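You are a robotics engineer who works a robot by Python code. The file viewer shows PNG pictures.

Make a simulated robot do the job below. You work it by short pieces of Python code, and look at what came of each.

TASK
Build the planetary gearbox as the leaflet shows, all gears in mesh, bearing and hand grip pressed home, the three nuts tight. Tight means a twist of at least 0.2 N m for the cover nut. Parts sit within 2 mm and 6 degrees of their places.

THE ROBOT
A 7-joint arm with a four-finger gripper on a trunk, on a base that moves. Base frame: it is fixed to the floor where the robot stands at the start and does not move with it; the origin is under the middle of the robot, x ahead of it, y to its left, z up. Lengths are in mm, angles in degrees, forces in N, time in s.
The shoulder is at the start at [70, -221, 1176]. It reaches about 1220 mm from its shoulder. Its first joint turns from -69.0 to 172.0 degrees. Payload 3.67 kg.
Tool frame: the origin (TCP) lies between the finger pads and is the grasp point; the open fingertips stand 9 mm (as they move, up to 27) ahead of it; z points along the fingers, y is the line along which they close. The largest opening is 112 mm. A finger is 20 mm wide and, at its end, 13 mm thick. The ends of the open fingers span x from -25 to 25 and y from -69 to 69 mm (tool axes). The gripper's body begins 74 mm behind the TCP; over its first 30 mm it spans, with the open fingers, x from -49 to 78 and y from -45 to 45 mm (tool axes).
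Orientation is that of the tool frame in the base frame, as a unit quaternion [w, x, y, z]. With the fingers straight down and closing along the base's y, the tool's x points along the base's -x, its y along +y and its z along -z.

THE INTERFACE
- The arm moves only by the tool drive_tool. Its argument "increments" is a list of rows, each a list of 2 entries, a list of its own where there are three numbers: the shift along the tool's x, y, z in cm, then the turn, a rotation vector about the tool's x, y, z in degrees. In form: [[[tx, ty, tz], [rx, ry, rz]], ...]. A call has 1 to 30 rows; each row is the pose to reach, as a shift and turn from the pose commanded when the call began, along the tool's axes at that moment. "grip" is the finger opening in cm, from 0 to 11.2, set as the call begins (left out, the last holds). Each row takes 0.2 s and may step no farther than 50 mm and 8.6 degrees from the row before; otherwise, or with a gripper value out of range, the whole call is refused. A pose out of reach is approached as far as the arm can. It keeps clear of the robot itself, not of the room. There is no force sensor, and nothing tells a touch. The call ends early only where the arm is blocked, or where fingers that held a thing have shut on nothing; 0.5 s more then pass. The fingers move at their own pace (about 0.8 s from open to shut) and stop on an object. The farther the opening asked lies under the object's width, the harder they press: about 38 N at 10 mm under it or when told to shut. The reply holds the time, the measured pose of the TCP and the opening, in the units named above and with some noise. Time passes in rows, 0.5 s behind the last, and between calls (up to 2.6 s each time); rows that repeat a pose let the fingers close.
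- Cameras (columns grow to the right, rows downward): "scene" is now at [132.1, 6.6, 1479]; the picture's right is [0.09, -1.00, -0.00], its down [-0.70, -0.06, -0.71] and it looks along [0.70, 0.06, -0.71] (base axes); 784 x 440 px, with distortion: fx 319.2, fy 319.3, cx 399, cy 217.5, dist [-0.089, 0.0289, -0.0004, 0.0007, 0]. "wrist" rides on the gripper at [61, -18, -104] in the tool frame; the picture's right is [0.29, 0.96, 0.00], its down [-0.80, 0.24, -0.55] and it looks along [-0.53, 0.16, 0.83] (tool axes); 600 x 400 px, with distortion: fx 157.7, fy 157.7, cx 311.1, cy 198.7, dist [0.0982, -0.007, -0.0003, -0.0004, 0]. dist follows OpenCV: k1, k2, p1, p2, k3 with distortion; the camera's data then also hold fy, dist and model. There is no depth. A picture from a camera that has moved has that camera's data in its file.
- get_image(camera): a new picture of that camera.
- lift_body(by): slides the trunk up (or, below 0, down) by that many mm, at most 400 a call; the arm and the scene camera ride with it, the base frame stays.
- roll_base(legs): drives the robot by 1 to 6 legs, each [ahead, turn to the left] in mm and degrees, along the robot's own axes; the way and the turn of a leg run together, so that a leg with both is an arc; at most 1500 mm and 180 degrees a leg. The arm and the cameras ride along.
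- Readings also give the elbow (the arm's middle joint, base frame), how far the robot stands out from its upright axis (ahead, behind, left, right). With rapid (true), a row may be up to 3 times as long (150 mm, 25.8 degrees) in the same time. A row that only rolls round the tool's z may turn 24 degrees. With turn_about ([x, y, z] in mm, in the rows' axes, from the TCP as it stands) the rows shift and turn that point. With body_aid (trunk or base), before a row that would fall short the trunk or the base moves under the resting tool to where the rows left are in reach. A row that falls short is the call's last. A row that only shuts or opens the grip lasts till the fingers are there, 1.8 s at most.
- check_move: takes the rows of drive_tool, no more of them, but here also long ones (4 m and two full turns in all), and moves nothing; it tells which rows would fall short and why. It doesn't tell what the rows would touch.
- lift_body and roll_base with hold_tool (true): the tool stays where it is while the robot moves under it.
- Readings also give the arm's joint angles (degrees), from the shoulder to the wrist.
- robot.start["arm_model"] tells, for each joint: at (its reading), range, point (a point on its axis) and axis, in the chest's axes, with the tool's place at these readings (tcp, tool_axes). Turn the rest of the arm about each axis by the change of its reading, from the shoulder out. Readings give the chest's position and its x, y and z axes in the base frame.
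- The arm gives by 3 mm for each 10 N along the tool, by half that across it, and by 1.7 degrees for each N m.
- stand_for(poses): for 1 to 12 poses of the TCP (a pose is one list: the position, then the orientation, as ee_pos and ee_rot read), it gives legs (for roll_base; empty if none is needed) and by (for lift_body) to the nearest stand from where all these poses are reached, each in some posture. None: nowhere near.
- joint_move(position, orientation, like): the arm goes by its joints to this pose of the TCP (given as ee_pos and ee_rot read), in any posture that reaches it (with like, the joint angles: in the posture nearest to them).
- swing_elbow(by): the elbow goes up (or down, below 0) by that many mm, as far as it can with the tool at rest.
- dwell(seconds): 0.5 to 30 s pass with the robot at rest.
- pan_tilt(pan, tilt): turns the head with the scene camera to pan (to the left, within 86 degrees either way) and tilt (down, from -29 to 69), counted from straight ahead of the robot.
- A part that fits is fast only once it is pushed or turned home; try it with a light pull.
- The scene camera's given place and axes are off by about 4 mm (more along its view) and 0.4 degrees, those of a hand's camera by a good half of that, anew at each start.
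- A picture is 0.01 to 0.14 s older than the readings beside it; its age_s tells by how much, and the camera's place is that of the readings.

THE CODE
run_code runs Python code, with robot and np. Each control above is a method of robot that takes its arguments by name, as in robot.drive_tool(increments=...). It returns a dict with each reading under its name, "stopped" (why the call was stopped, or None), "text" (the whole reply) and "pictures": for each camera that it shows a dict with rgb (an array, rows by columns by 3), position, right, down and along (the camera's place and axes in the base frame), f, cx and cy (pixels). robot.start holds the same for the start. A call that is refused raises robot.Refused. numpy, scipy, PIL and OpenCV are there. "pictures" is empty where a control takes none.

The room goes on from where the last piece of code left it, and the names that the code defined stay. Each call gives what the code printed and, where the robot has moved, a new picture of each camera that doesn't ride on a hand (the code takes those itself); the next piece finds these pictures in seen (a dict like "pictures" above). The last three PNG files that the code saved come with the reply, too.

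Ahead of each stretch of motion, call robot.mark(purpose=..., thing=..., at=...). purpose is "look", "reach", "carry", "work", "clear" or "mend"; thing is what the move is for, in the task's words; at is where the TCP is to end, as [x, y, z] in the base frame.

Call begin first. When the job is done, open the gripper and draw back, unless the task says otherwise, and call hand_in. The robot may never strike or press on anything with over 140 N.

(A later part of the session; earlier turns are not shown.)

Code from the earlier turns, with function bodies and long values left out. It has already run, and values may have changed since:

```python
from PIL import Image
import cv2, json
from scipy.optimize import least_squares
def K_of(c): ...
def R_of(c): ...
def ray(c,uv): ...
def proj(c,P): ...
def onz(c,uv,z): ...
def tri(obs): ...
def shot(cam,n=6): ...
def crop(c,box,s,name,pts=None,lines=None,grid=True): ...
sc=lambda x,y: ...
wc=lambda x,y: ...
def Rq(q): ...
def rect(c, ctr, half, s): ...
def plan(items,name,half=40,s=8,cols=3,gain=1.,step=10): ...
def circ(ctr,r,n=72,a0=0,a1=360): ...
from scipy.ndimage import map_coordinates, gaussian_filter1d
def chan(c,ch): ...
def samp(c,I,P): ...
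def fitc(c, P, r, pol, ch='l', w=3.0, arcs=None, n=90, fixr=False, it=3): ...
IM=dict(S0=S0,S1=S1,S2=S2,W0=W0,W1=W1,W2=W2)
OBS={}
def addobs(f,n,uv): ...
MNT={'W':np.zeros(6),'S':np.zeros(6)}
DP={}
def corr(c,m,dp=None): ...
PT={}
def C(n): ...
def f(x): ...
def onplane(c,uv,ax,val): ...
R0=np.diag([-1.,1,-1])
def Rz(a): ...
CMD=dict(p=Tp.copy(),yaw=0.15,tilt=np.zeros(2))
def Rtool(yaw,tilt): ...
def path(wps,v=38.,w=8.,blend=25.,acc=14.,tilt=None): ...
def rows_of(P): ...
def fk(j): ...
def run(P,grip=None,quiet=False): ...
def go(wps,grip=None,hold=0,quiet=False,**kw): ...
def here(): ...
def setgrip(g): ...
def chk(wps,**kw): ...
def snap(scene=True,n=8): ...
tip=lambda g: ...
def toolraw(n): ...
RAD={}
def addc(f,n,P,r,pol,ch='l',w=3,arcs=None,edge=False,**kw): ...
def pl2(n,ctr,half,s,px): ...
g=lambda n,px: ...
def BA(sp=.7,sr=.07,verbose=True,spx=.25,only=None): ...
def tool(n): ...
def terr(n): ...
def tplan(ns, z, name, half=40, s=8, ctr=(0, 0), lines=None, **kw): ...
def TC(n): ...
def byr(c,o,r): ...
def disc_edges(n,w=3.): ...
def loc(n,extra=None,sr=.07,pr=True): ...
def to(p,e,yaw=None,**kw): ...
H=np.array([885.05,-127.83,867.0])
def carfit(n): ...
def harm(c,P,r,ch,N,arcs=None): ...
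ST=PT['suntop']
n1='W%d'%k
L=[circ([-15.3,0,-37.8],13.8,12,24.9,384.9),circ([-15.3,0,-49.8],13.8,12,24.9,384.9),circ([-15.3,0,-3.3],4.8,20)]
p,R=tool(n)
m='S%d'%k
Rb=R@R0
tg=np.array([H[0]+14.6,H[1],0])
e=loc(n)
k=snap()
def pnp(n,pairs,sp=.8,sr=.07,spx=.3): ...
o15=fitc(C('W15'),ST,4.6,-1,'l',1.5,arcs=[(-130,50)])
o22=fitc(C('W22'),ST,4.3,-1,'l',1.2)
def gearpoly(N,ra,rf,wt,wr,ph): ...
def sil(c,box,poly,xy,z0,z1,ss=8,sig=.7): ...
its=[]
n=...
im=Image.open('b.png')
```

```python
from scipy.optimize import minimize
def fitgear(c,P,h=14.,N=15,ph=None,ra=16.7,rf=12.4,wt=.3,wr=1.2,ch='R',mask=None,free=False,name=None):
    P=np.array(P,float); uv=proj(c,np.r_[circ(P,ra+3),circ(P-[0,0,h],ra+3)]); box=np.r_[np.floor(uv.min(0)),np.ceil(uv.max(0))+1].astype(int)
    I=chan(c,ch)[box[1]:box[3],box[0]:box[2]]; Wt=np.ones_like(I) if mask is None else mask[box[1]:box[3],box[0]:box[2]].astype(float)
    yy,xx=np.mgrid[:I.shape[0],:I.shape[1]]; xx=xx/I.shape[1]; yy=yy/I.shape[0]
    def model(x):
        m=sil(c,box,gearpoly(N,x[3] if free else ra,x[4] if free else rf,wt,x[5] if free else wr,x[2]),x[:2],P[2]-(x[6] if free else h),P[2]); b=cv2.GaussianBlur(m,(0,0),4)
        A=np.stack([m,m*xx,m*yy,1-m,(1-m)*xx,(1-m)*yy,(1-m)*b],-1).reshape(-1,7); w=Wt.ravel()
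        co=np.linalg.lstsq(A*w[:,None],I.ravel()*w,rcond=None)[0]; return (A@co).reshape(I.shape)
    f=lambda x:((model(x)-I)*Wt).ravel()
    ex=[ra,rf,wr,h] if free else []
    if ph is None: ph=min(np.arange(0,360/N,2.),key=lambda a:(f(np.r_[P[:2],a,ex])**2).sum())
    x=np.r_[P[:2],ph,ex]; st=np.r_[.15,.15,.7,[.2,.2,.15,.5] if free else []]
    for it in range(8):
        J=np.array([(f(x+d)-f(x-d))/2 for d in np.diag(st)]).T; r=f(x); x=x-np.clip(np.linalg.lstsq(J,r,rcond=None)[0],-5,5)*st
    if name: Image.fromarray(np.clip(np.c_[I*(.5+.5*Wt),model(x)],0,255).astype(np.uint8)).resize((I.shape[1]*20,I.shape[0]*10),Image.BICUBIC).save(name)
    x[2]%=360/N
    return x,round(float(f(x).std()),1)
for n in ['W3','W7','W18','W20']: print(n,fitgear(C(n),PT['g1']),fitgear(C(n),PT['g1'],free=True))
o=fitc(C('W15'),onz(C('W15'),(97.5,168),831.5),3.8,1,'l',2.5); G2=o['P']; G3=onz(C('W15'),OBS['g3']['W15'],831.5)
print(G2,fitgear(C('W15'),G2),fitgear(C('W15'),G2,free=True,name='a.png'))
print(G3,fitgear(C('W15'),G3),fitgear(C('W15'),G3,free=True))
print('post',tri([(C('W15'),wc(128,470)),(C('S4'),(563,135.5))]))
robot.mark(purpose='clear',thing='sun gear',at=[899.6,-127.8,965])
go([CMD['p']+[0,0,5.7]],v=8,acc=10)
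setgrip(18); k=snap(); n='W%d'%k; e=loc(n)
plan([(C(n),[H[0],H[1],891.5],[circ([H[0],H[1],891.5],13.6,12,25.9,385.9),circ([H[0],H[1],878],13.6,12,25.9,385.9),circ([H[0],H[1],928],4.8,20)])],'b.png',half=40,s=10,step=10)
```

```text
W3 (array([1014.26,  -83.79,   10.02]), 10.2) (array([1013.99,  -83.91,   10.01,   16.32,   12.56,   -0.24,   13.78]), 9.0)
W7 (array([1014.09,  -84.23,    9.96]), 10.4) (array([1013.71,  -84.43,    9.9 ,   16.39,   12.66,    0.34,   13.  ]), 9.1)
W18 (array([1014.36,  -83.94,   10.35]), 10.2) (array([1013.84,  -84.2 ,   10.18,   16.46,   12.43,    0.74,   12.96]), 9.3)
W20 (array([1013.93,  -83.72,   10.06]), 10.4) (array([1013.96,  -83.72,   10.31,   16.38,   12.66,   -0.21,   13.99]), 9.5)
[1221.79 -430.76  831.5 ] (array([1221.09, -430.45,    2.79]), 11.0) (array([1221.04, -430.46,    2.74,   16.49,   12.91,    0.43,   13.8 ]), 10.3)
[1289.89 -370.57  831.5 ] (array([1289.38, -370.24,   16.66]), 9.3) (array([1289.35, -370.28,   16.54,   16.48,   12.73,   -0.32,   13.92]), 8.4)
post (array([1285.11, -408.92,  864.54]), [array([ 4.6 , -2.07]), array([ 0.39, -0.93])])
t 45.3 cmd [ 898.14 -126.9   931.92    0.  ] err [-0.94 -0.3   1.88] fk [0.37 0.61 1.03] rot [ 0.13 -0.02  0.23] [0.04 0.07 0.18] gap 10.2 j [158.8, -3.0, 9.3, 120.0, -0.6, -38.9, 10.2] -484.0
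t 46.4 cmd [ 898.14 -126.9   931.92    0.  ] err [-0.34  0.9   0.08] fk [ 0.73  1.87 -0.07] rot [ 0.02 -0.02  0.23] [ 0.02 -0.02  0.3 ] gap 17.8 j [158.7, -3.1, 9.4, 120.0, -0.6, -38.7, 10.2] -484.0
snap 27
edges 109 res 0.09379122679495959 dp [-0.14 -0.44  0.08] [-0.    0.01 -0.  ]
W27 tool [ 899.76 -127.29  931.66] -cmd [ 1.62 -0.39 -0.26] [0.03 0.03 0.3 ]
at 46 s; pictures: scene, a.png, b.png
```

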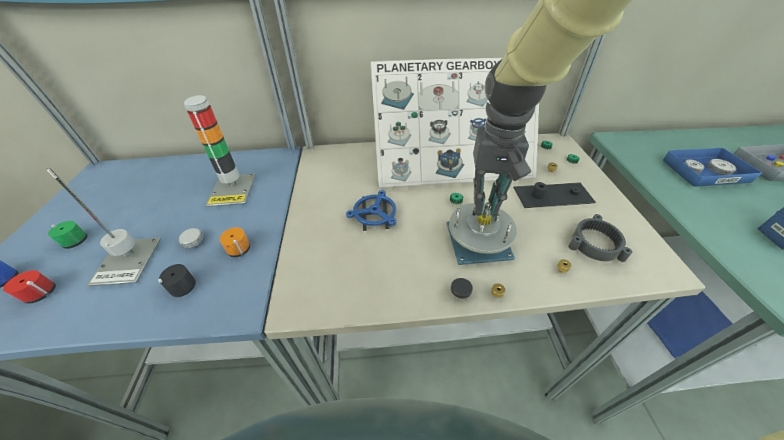

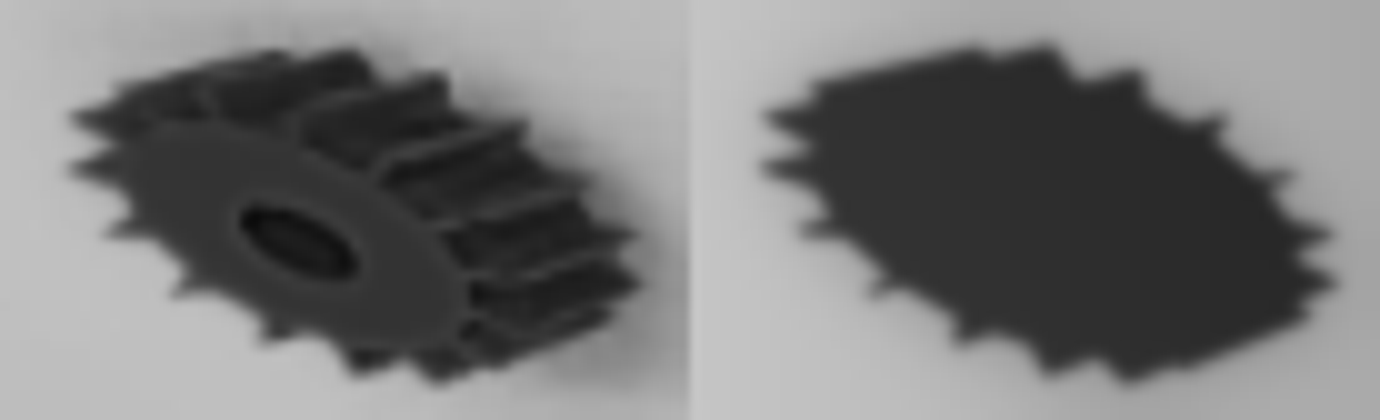

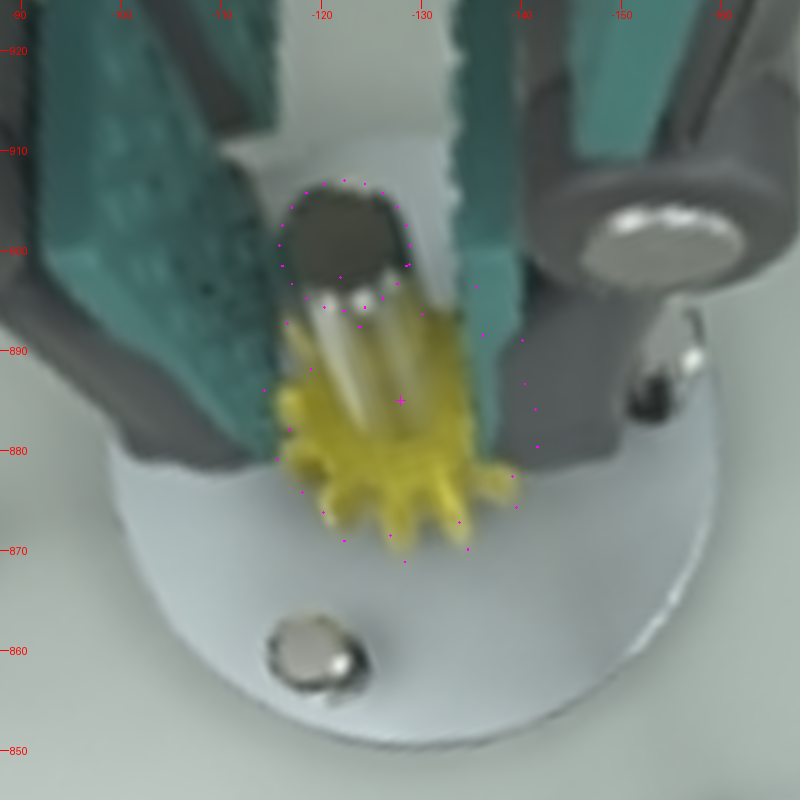

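```python
for uv in [(559.5,135.5),(567,135)]: print('S',onz(C('S4'),uv,817.3))
for uv in [(90,441),(105,447),(135,452),(133,470),(62,445),(305,513)]: print('W',onz(C('W15'),wc(*uv),817.3))
G1=np.array([1014.1,-83.8,831.5]); G2=np.array([1221.1,-430.4,831.5]); G3=np.array([1289.4,-370.3,831.5])
e0=np.array([1.8,-.6,-.8])
y=-13.9; T=G1-Rz(y)@[12,0,0]-e0
robot.mark(purpose='reach',thing='first planet gear',at=[T[0],T[1],850])
p=CMD['p'].copy()
go([(p[0],p[1],968,0)],grip=30,v=25,acc=14); k=snap(); ns='W%d'%k; loc(ns)
go([(925,-118,976,-3),(T[0],T[1],960,y),(T[0],T[1],868,y)],grip=50,blend=35,acc=11); k=snap(); n='W%d'%k; e=terr(n)
plan([(C(ns),[H[0],H[1],891.5],[circ([H[0],H[1],891.5],13.6,12,25.9,385.9),circ([H[0],H[1],878],13.6,12,25.9,385.9),circ([H[0],H[1],927.5],4.8,20)])],'b.png',half=40,s=10,step=10)
crop(IM[n],(190,60,430,280),5,'a.png')
print(fitgear(C(n),G1,ph=10,ra=16.5,rf=12.7,wr=.6)); o=fitc(C(n),G1,3.8,1,'l',2.5); print(o['P'],o['r'])
```

```text
S [1363.75 -435.02  817.3 ]
S [1370.25 -461.51  817.3 ]
W [1367.73 -456.96  817.3 ]
W [1368.58 -450.42  817.3 ]
W [1362.74 -438.15  817.3 ]
W [1383.48 -434.87  817.3 ]
W [1382.01 -466.33  817.3 ]
W [1362.89 -341.18  817.3 ]
t 47.4 cmd [ 898.14 -126.9   968.      0.  ] err [ 2.16  1.3  -1.1 ] fk [ 1.75  1.39 -0.08] rot [ 0.13 -0.02  0.23] [ 0.06 -0.05  0.15] gap 29.5 j [161.6, -2.6, 9.5, 118.7, -0.5, -42.9, 10.2] -484.0
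snap 28
edges 108 res 0.0956773664149246 dp [ 0.09 -0.7  -0.49] [-0.01  0.   -0.  ]
W28 tool [ 900.69 -127.05  967.18] -cmd [ 2.55 -0.16 -0.82] [0.01 0.13 0.35]
t 49.6 cmd [1000.65  -80.32  868.    -13.9 ] err [1.05 1.02 0.5 ] fk [0.82 2.14 0.2 ] rot [ 0.05  0.08 -0.35] [ 0.1   0.08 -0.25] gap 49.2 j [145.7, -9.8, 7.7, 105.5, 6.2, -39.6, 21.4] -484.0
snap 29
W29 tool [1002.51  -80.16  866.39] -cmd [ 1.86  0.15 -1.61] [ 0.03  0.11 -0.3 ]
(array([1012.52,  -83.38,    9.64]), 7.7)
[1012.89  -83.39  831.5 ] 4.11612112848834
at 50 s; pictures: scene, b.png, a.png
```

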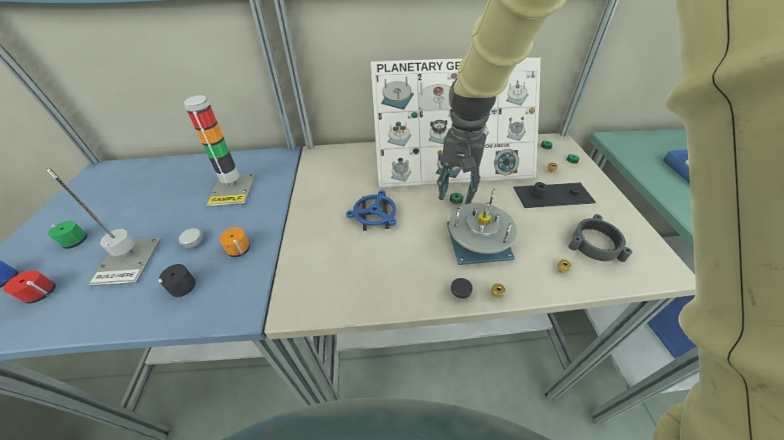

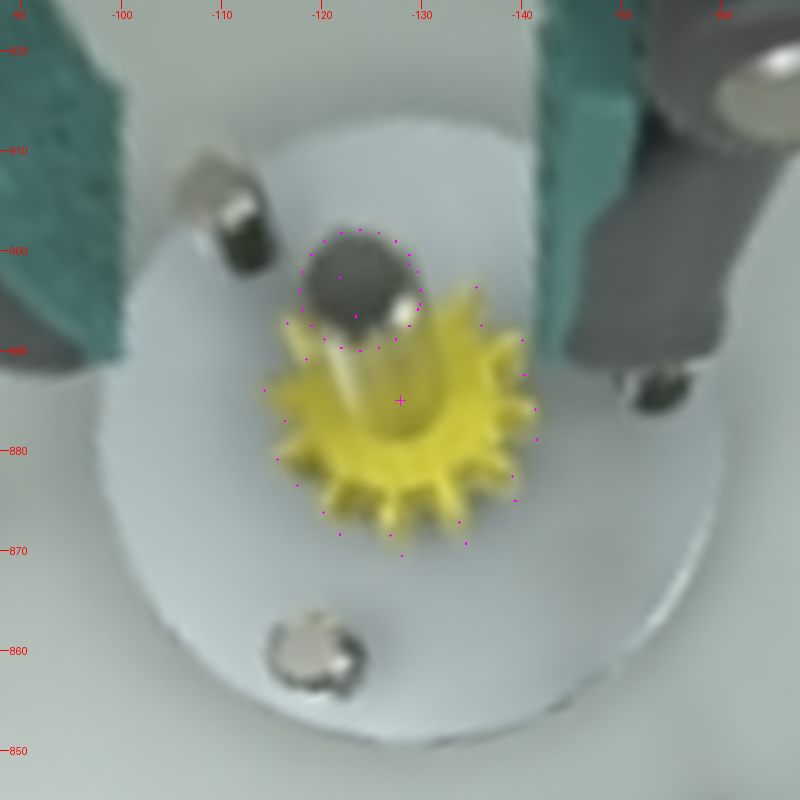

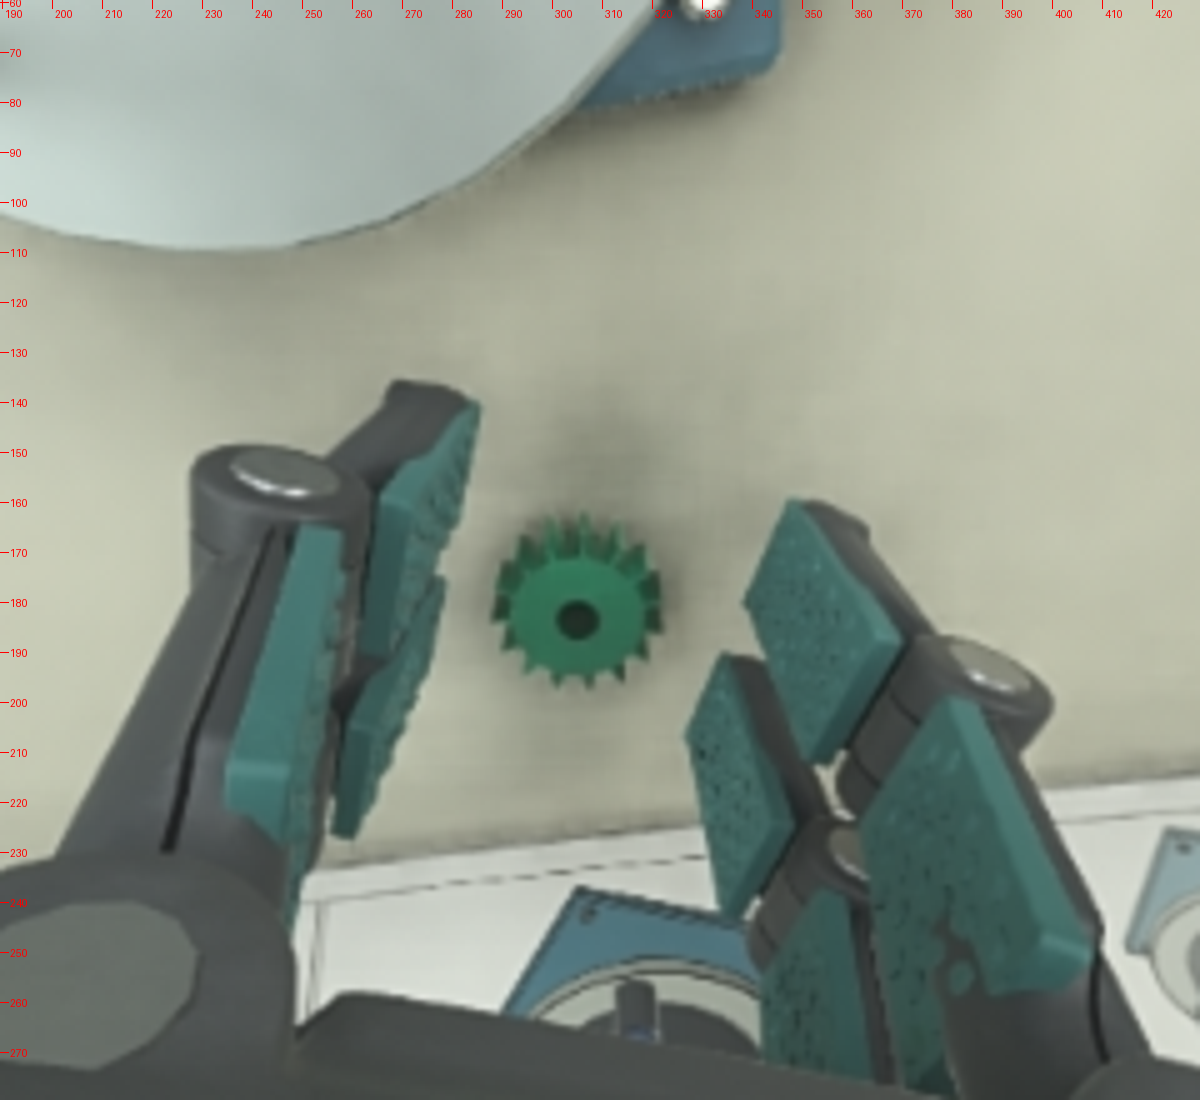

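```python
go([CMD['p']+Rz(y)@np.array([-.8,-.6,-17])],v=10,acc=7,grip=44); k=snap(False); na='W%d'%k
setgrip(25); k=snap(False); nb='W%d'%k
def pin(th,z=0,r=26.7): return np.array([H[0]+r*np.cos(np.radians(th)),H[1]+r*np.sin(np.radians(th)),z])
def gapmask(g,z=-27.3):
    # pixels that look between the pads
    c=TC('W2'); uu,vv=np.meshgrid(np.arange(250,380),np.arange(110,250)); uv=np.c_[uu.ravel(),vv.ravel()]
    A=onz(c,uv,z); B=onz(c,uv,20.); ok=(abs(A[:,1])<g/2-1.3)&(abs(B[:,1])<g/2-.8)|(A[:,0]<-28)
    M=np.zeros((400,600),bool); M[110:250,250:380]=ok.reshape(uu.shape); return M
def heldgear(n,X,z,ph,**kw):
    c=TC(n); o=fitc(c,[X,0,z],4,1,'G',2.5); g=fitgear(c,o['P'],ph=ph,ra=16.5,rf=12.7,wr=.8,mask=gapmask(IM[n]['r']['finger_gap']),**kw); print(n,'hole',o['P'],round(o['r'],2),'gear',g); return o['P'],g[0]
heldgear(na,12,-18.5,0); heldgear(nb,12,-18.5,0)
robot.mark(purpose='carry',thing='first planet gear',at=list(pin(160.9,910,38.7)))
T=pin(160.9,0,38.7)-e0; p=CMD['p'].copy()
go([(p[0],p[1],990),(T[0],T[1],992,-19.1),(T[0],T[1],945,-19.1)],blend=35,acc=10); k=snap(); n='W%d'%k; e=loc(n)
heldgear(n,12,-18.5,0)
tplan([na,nb,n],-18.5,'b.png',half=25,s=10,ctr=(10,0),step=5)
crop(IM[n],(190,60,430,280),5,'a.png')
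```

```text
t 50.5 cmd [999.73 -80.71 851.   -13.9 ] err [ 0.87  1.01 -0.1 ] fk [0.1  1.62 0.11] rot [ 0.05  0.08 -0.35] [ 0.07  0.16 -0.31] gap 43.7 j [144.4, -9.9, 7.6, 105.9, 6.2, -38.0, 21.4] -484.0
snap 30
t 51.1 cmd [999.73 -80.71 851.   -13.9 ] err [ 0.97  0.81 -0.1 ] fk [1.67 1.05 0.86] rot [0.06 0.08 0.23] [ 0.07 -0.05  0.2 ] gap 33.3 j [144.4, -9.8, 7.6, 105.8, 6.0, -37.9, 21.0] -484.0
snap 31
W30 hole [ 11.98   0.33 -18.5 ] 4.07 gear (array([11.28,  0.17,  0.09]), 12.7)
W31 hole [ 12.07   0.03 -18.5 ] 4.04 gear (array([11.63, -0.22, 23.67]), 7.3)
t 54.0 cmd [ 846.68 -114.57  945.    -19.1 ] err [0.52 0.77 0.  ] fk [ 0.42  1.95 -0.51] rot [ 0.22  0.28 -0.13] [ 0.18  0.27 -0.06] gap 33.3 j [164.6, -7.6, 9.1, 125.9, 8.4, -38.4, 23.5] -484.0
snap 32
edges 26 res 0.12031218515041 dp [ 0.1   0.81 -0.06] [ 0.03 -0.    0.01]
W32 tool [ 848.02 -113.98  944.94] -cmd [ 1.34  0.59 -0.06] [ 0.08  0.36 -0.12]
W32 hole [ 12.01   0.   -18.5 ] 4.04 gear (array([12.12,  0.03, 23.59]), 12.5)
at 54 s; pictures: scene, b.png, a.png
```

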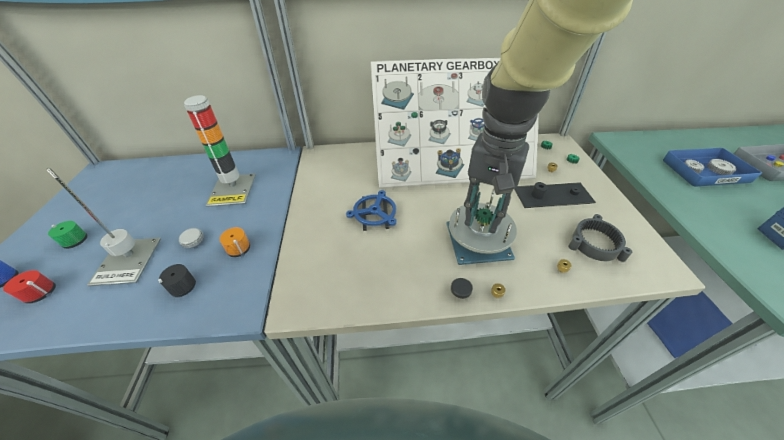

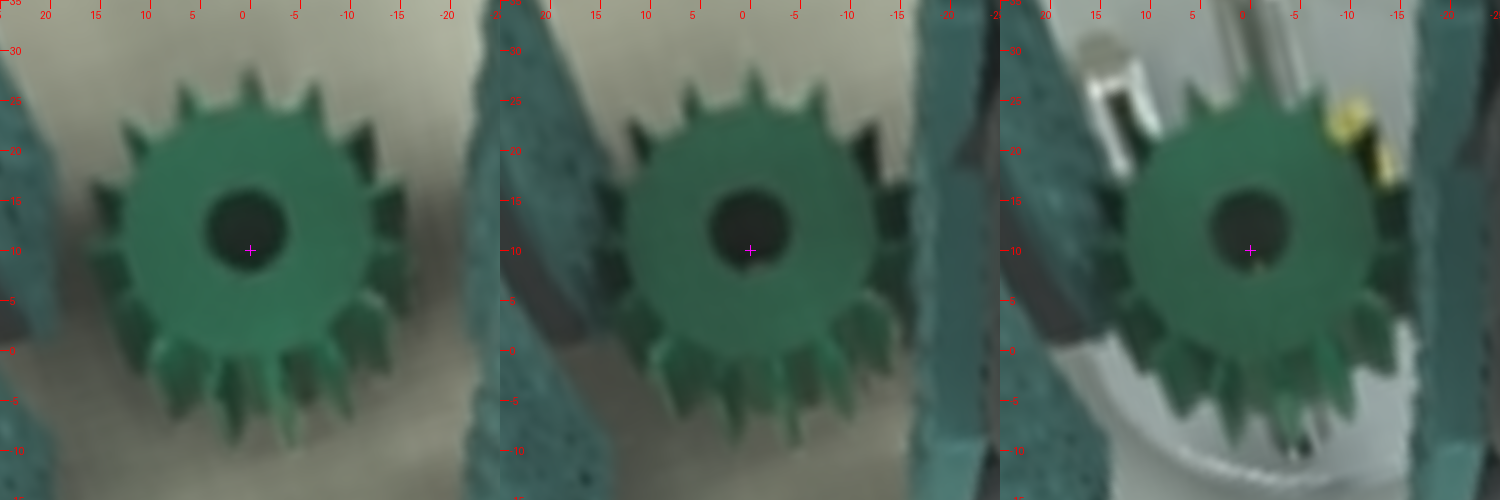

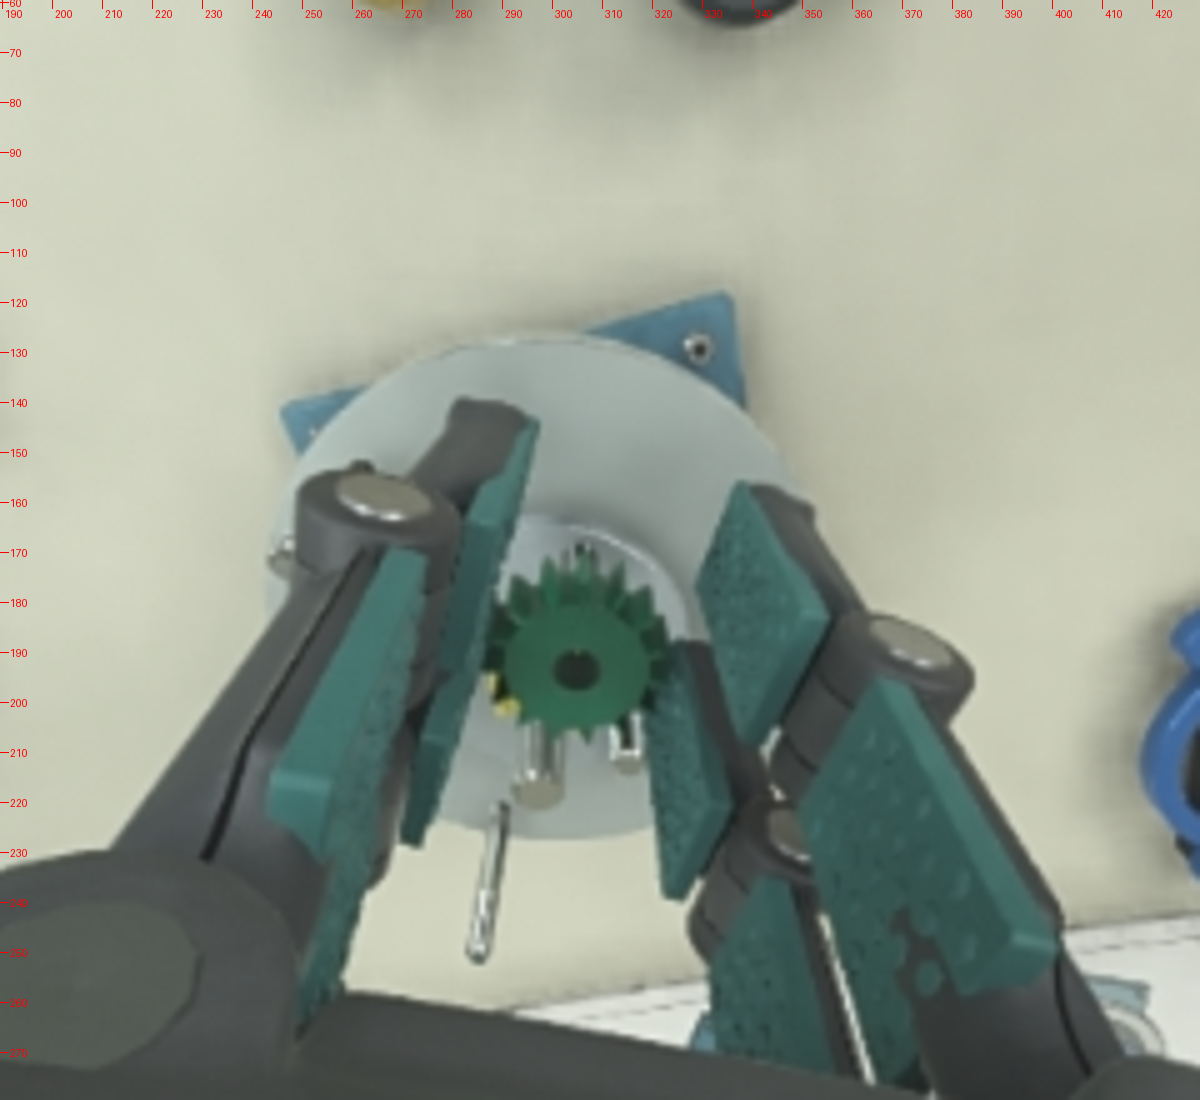

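```python
for z in (858,859,860,861,862):
    o=fitc(C('S2'),np.r_[PT['disc'][:2],z],RAD['disc'],-1,'R',3,arcs=[(120,205)],fixr=True,it=1); print(z,np.median(np.linalg.norm((o['E']-PT['disc'])[:,:2],axis=1))-RAD['disc'])
TH=6.5
def disc_edges(n,w=3.):
    c=C(n); a=np.linspace(0,360,180,endpoint=False); D=np.c_[np.cos(np.radians(a)),np.sin(np.radians(a)),0*a]
    near=((c['position']-PT['disc'])@D.T)>RAD['disc']; Z=PT['disc'][2]-TH*near
    rr=RAD['disc']+np.linspace(-w,w,61); Q=PT['disc']+D[:,None]*rr[None,:,None]; Q[...,2]=Z[:,None]
    Y=samp(c,chan(c,'yel'),Q); L=samp(c,chan(c,'l'),Q); Rr=samp(c,chan(c,'R'),Q)
    j1=np.gradient(gaussian_filter1d(Y,3,axis=1),axis=1).argmax(1); j2=np.gradient(gaussian_filter1d(Rr,3,axis=1),axis=1).argmin(1)
    dY=Y[:,-8:].mean(1)-Y[:,:8].mean(1); ins=(L[:,:8].mean(1)>105)&(Y[:,:8].mean(1)>-8)
    k1=(L.min(1)>105)&(dY>9)&ins; k2=(dY<-15)&ins&(L[:,-8:].mean(1)>80); j=np.where(k2,j2,j1)
    uv=proj(c,Q[:,30]); ok=(j>5)&(j<55)&(uv[:,0]>3)&(uv[:,0]<596)&(uv[:,1]>3)
    k1&=ok; k2&=ok; ok=(k1&np.roll(k1,1)&np.roll(k1,-1))|(k2&np.roll(k2,1)&np.roll(k2,-1))
    return proj(c,Q[np.arange(len(a)),j][ok]),a[ok],Z[ok]
def loc(n,extra=None,sr=.07,pr=True,det=False):
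    for it in range(2):
        E,a,Z=disc_edges(n); ER=ray(IM[n],E)@R_of(IM[n]).T; p=PT['disc']
        def f(d):
            c=corr(IM[n],MNT['W'],d); D=ER@R_of(c); Q=c['position']+D*((Z-c['position'][2])/D[:,2])[:,None]
            e=[(np.linalg.norm((Q-p)[:,:2],axis=1)-RAD['disc'])/.4]
            for P,uv in (extra or []): e.append((proj(c,P)-uv)/.3)
            e=np.concatenate(e); e=np.sign(e)*np.sqrt(np.log1p(e**2))
            return np.r_[e,d[:3]/.9,d[3:]/sr]
        s=least_squares(f,np.zeros(6)); DP[n]=s.x
    Rc=R_of(C(n)); cv=np.linalg.inv(s.jac.T@s.jac)[:3,:3]
    if pr: print('edges',len(a),'res %.2f'%(np.median(abs(s.fun[:len(a)]))*.4),'dp',s.x[:3]@Rc,s.x[3:]@Rc,'sd',np.sqrt(np.diag(Rc.T@cv@Rc)))
    if det: print([(int(i),round(float(v*.4),1)) for i,v in zip(a,s.fun)])
    return terr(n)
for m in ['W21','W24','W26','W28']:
    loc(m)
    for th in (40.9,160.9,280.9):
        if m in('W24','W26','W28') and th!=160.9: continue
        o=fitc(C(m),pin(th,895),2.8,0,'l',1.); d=o['P']-H; print('  pin',th,o['P'],round(o['r'],2),round(o['rms'],2),np.hypot(*d[:2]).round(2),np.degrees(np.arctan2(d[1],d[0])).round(1))
e=loc('W32',det=True)
plan([(C(m),[H[0],H[1],895],[circ(pin(t,895,27),3,16) for t in (40.9,160.9,280.9)]+[circ(PT['stA'],3,16)]) for m in ['W21','W28','W32']],'a.png',half=36,s=8)
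```

```text
858 -1.399999999999963
859 -0.5500000000000256
860 0.19999999999997442
861 0.8999999999999915
862 1.700000000000017
edges 120 res 0.10 dp [ 1.07 -1.34  0.68] [-0.03 -0.03 -0.01] sd [0.24 0.26 0.15]
W21 tool [ 885.8  -126.48  957.57] -cmd [ 2.77 -0.2  -0.33] [-0.19  0.11  0.02]
  pin 40.9 [ 905.82 -109.7   895.  ] 3.26 0.25 27.57 41.1
  pin 160.9 [ 859.15 -119.37  895.  ] 3.78 0.18 27.25 161.9
  pin 280.9 [ 889.89 -154.2   895.  ] 2.79 0.1 26.81 -79.6
edges 110 res 0.10 dp [ 1.1  -0.48 -0.65] [-0.   -0.01 -0.  ] sd [0.24 0.25 0.15]
W24 tool [ 899.65 -127.43  949.75] -cmd [ 1.65 -0.93 -0.25] [ 0.02 -0.09  0.09]
  pin 160.9 [ 859.26 -119.27  895.  ] 4.03 0.07 27.17 161.6
edges 110 res 0.10 dp [ 0.36 -0.55 -0.55] [-0. -0. -0.] sd [0.22 0.23 0.13]
W26 tool [ 899.59 -127.51  932.28] -cmd [ 1.45 -0.61  6.05] [-0.05  0.35  0.25]
  pin 160.9 [ 859.56 -119.16  895.  ] 3.98 0.09 26.92 161.2
edges 112 res 0.10 dp [ 0.09 -0.72 -0.49] [-0.01  0.   -0.  ] sd [0.26 0.26 0.15]
W28 tool [ 900.69 -127.06  967.18] -cmd [ 2.55 -0.16 -0.82] [0.01 0.13 0.35]
  pin 160.9 [ 859.51 -118.99  895.  ] 4.01 0.11 27.03 160.9
edges 60 res 0.22 dp [-0.15  0.67  0.01] [ 0.03 -0.02  0.01] sd [0.24 0.28 0.26]
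[(0, -0.2), (2, -0.2), (4, 0.2), (6, 0.1), (8, -0.4), (10, -0.2), (12, 0.2), (14, -0.2), (16, -0.3), (124, 0.2), (126, 0.3), (128, 0.1), (130, 0.1), (132, -0.0), (134, -0.0), (144, 0.5), (146, 0.5), (156, 0.5), (158, 0.5), (160, 0.5), (162, 0.5), (164, 0.5), (174, -0.5), (176, -0.6), (178, -0.5), (180, -0.5), (182, -0.4), (184, -0.4), (186, -0.4), (188, -0.4), (190, -0.4), (192, -0.2), (194, -0.3), (196, -0.3), (198, -0.1), (200, -0.2), (202, -0.2), (204, -0.2), (206, -0.2), (208, 0.0), (218, 0.3), (220, 0.4), (222, 0.1), (238, 0.2), (240, 0.1), (242, 0.3), (244, 0.2), (254, 0.1), (256, 0.4), (258, 0.2), (330, 0.1), (332, -0.0), (334, 0.1), (336, 0.1), (348, 0.1), (350, 0.1), (352, -0.1), (354, -0.3), (356, 0.0), (358, -0.3)]
W32 tool [ 847.81 -114.12  945.03] -cmd [1.13 0.45 0.03] [ 0.09  0.34 -0.13]
at 54 s; pictures: a.png
```

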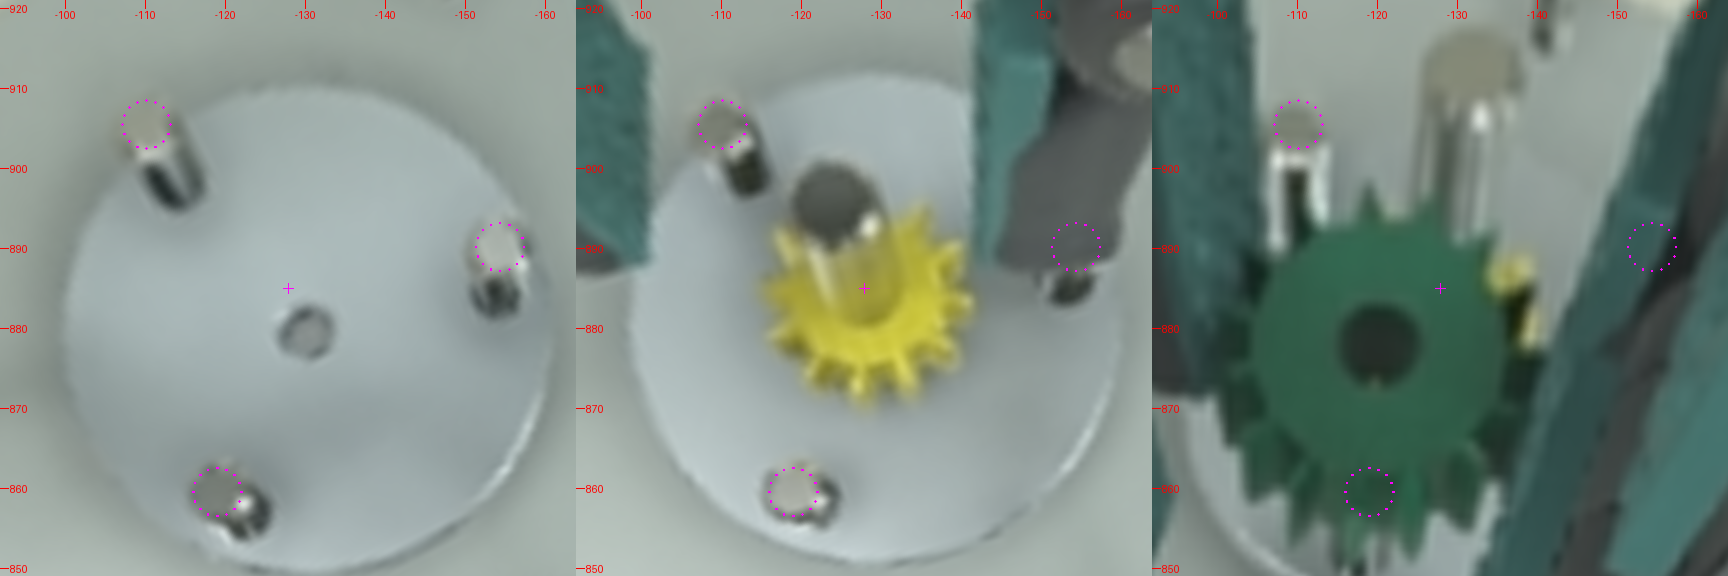

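```python
TH=7.
def insert(tg,zs,e,yaw=None,tilt=None,lim=1.2,v=5,locf=None):
    locf=locf or loc
    for i,z in enumerate(zs):
        to([tg[0],tg[1],z],e,yaw=yaw,tilt=tilt,v=10 if i==0 else v,acc=6 if i==0 else 4); k=snap(i==len(zs)-1); e1=locf('W%d'%k)
        if i>0 and e1[2]-e[2]>lim: print('contact at step',i); return e,k
        e=e1
    return e,k
e,k=insert(pin(161,0,39),[929.5,920.5,909.3],e,yaw=-18.7,tilt=(.05,.1)); n='W%d'%k
heldgear(n,12,-18.5,0)
crop(IM[n],(240,120,380,250),7,'a.png')
```

```text
t 55.0 cmd [ 847.05 -115.58  929.47  -18.7 ] err [ 0.55  0.78 -0.77] fk [0.51 1.82 0.13] rot [-0.18 -0.19  0.06] [-0.22 -0.2   0.15] gap 33.3 j [163.4, -8.0, 9.1, 126.6, 8.2, -35.9, 23.1] -484.0
snap 33
edges 60 res 0.29 dp [-1.15 -1.04 -0.68] [-0.01  0.01 -0.01] sd [0.22 0.27 0.25]
W33 tool [ 847.64 -115.76  929.36] -cmd [ 0.6  -0.17 -0.11] [-0.29 -0.2   0.15]
t 55.8 cmd [ 847.58 -114.96  920.61  -18.7 ] err [0.32 0.56 4.19] fk [0.7  1.64 3.66] rot [-0.29 -0.18 -0.05] [-0.22 -0.09 -0.  ] gap 33.3 j [162.8, -8.1, 9.1, 126.6, 8.3, -35.4, 23.2] -484.0
snap 34
edges 60 res 0.26 dp [ 0.38 -0.9   0.32] [-0.01 -0.03 -0.01] sd [0.22 0.27 0.25]
W34 tool [ 848.02 -114.46  924.82] -cmd [0.44 0.5  4.21] [-0.37 -0.34  0.14]
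contact at step 1
W34 hole [ 12.57   0.02 -18.5 ] 4.04 gear (array([12.51,  0.07, 23.03]), 11.6)
at 56 s; pictures: scene, a.png
```

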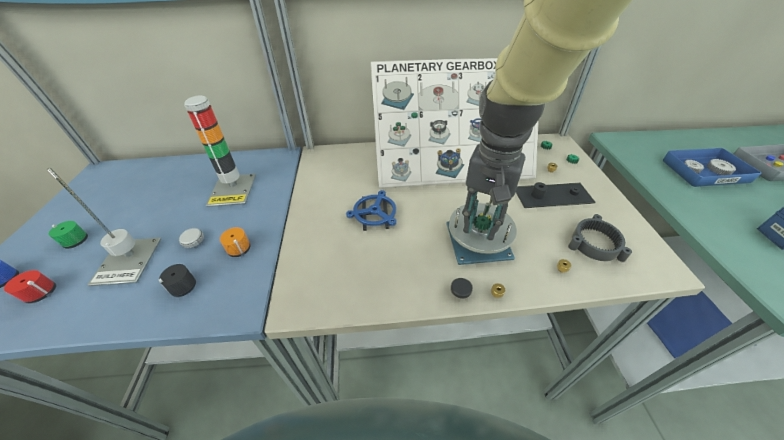

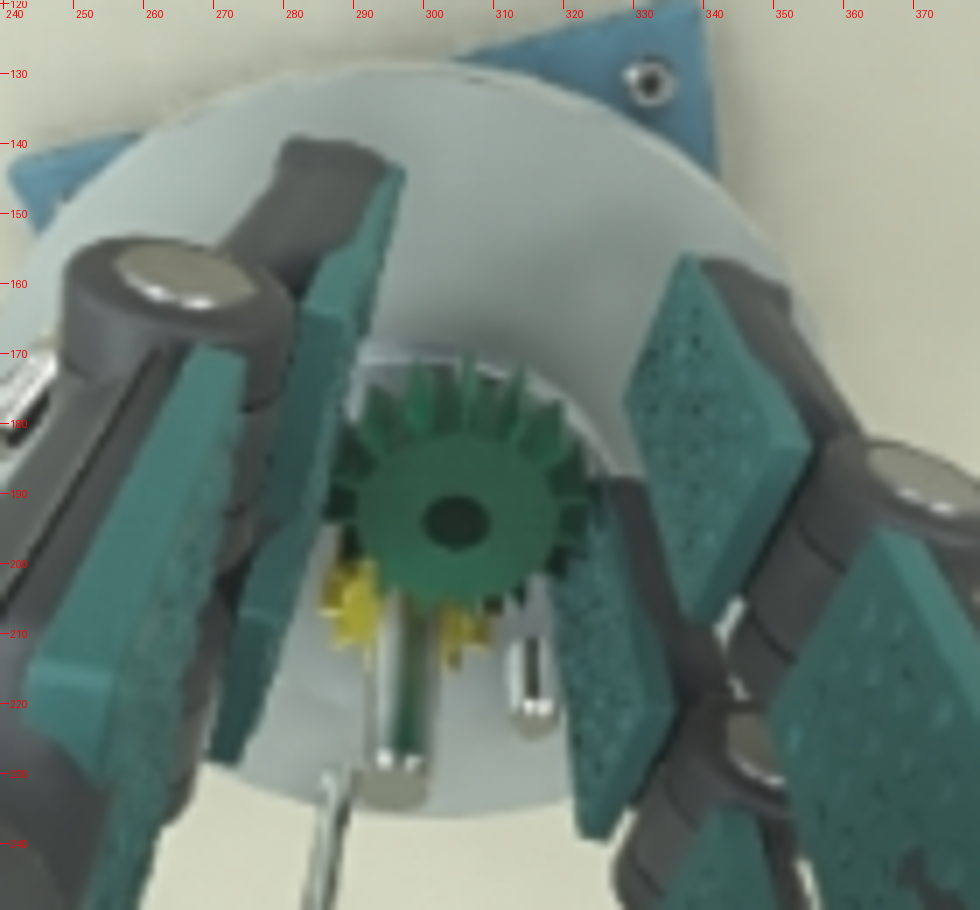

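```python
tplan(['W33','W34'],-18.5,'b.png',half=30,s=12,ctr=(14,0),step=5,gain=1.5,lines=[circ([12,0,-18.5],12.6,40),circ([12,0,-18.5],17,15,-.4,359.6)])
plan([(C(m),[H[0],H[1],891.5],[circ(pin(t,895,27),3,16) for t in (40.9,160.9,280.9)]+[circ([H[0],H[1],891.5],14,12,25.9,385.9),circ([H[0],H[1],927.5],4.8,20),circ([H[0],H[1],877],34,60)]) for m in ['W33','W34']],'a.png',half=45,s=8)
S34=shot('scene',8); IM['S34']=S34
crop(S34,(455,190,515,245),16,'c.png')
```

```text
at 56 s; pictures: b.png, a.png, c.png
```

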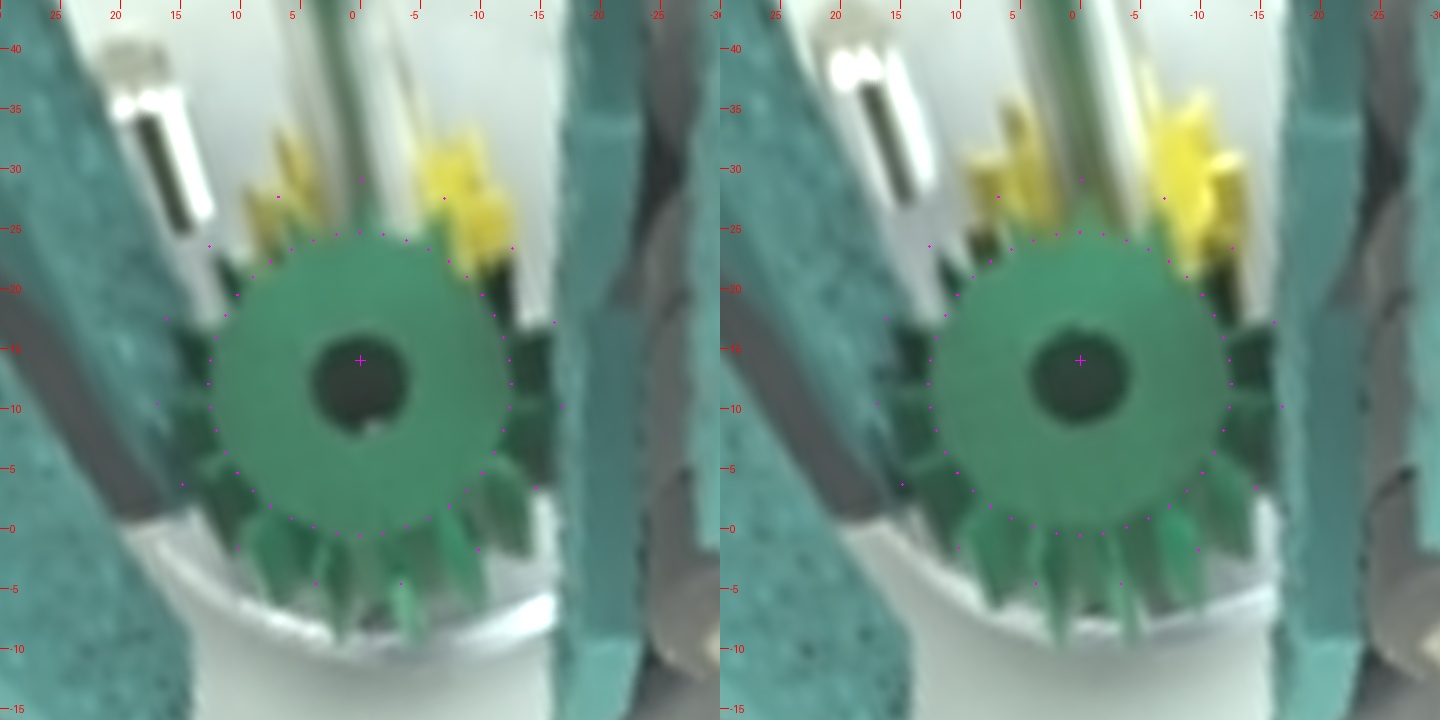

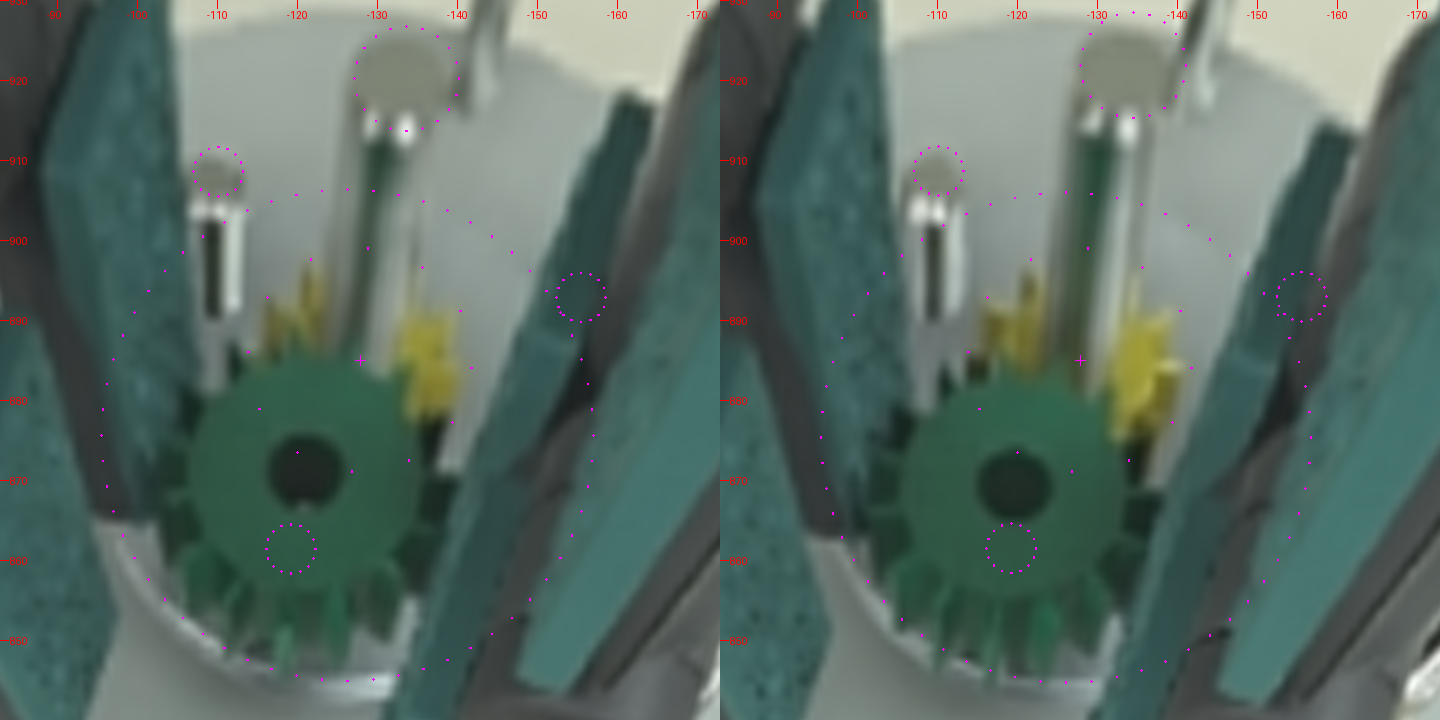

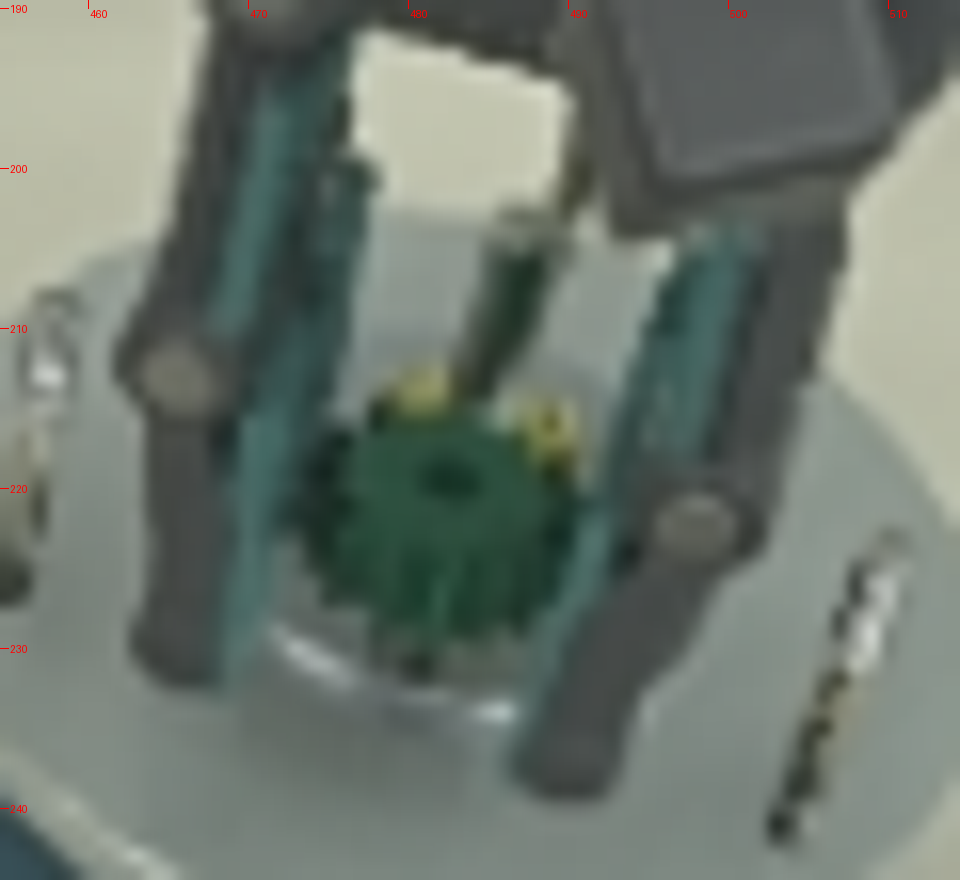

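```python
go([CMD['p']+Rz(-19)@np.array([-.8,0,0])],grip=39,hold=1); k=snap(); n='W%d'%k; e=loc(n)
def showH(ns,name='a.png',th=40.9,sp=25.9,pp=None,z=891.5,half=48,s=9,gain=1.2):
    Ls=[circ(pin(th+t,895,27),3,12) for t in (0,120,240)]+[circ([H[0],H[1],891.5],14,12,sp,sp+360),circ([H[0],H[1],927.5],4.8,20)]
    for t in (pp or []): Ls.append(circ(pin(t,891.5,27),17,15,t+180,t+540))
    plan([(C(m),[H[0],H[1],z],Ls) for m in ns],name,half=half,s=s,gain=gain)
showH([n],pp=[160.9])
crop(IM['S%d'%k],(455,190,515,245),16,'c.png')
```

```text
t 56.8 cmd [ 846.82 -114.7   920.61  -18.7 ] err [1.18 1.5  1.29] fk [0.61 2.05 0.14] rot [ 0.06 -0.12 -0.06] [-0.04 -0.08  0.06] gap 38.6 j [162.5, -8.0, 9.2, 126.8, 8.4, -34.9, 23.1] -484.0
snap 35
edges 55 res 0.23 dp [ 0.66 -0.79  2.07] [-0.   -0.06 -0.01] sd [0.23 0.28 0.26]
W35 tool [ 847.72 -113.79  920.88] -cmd [0.9  0.9  0.26] [-0.07 -0.09  0.07]
at 57 s; pictures: scene, a.png, c.png
```

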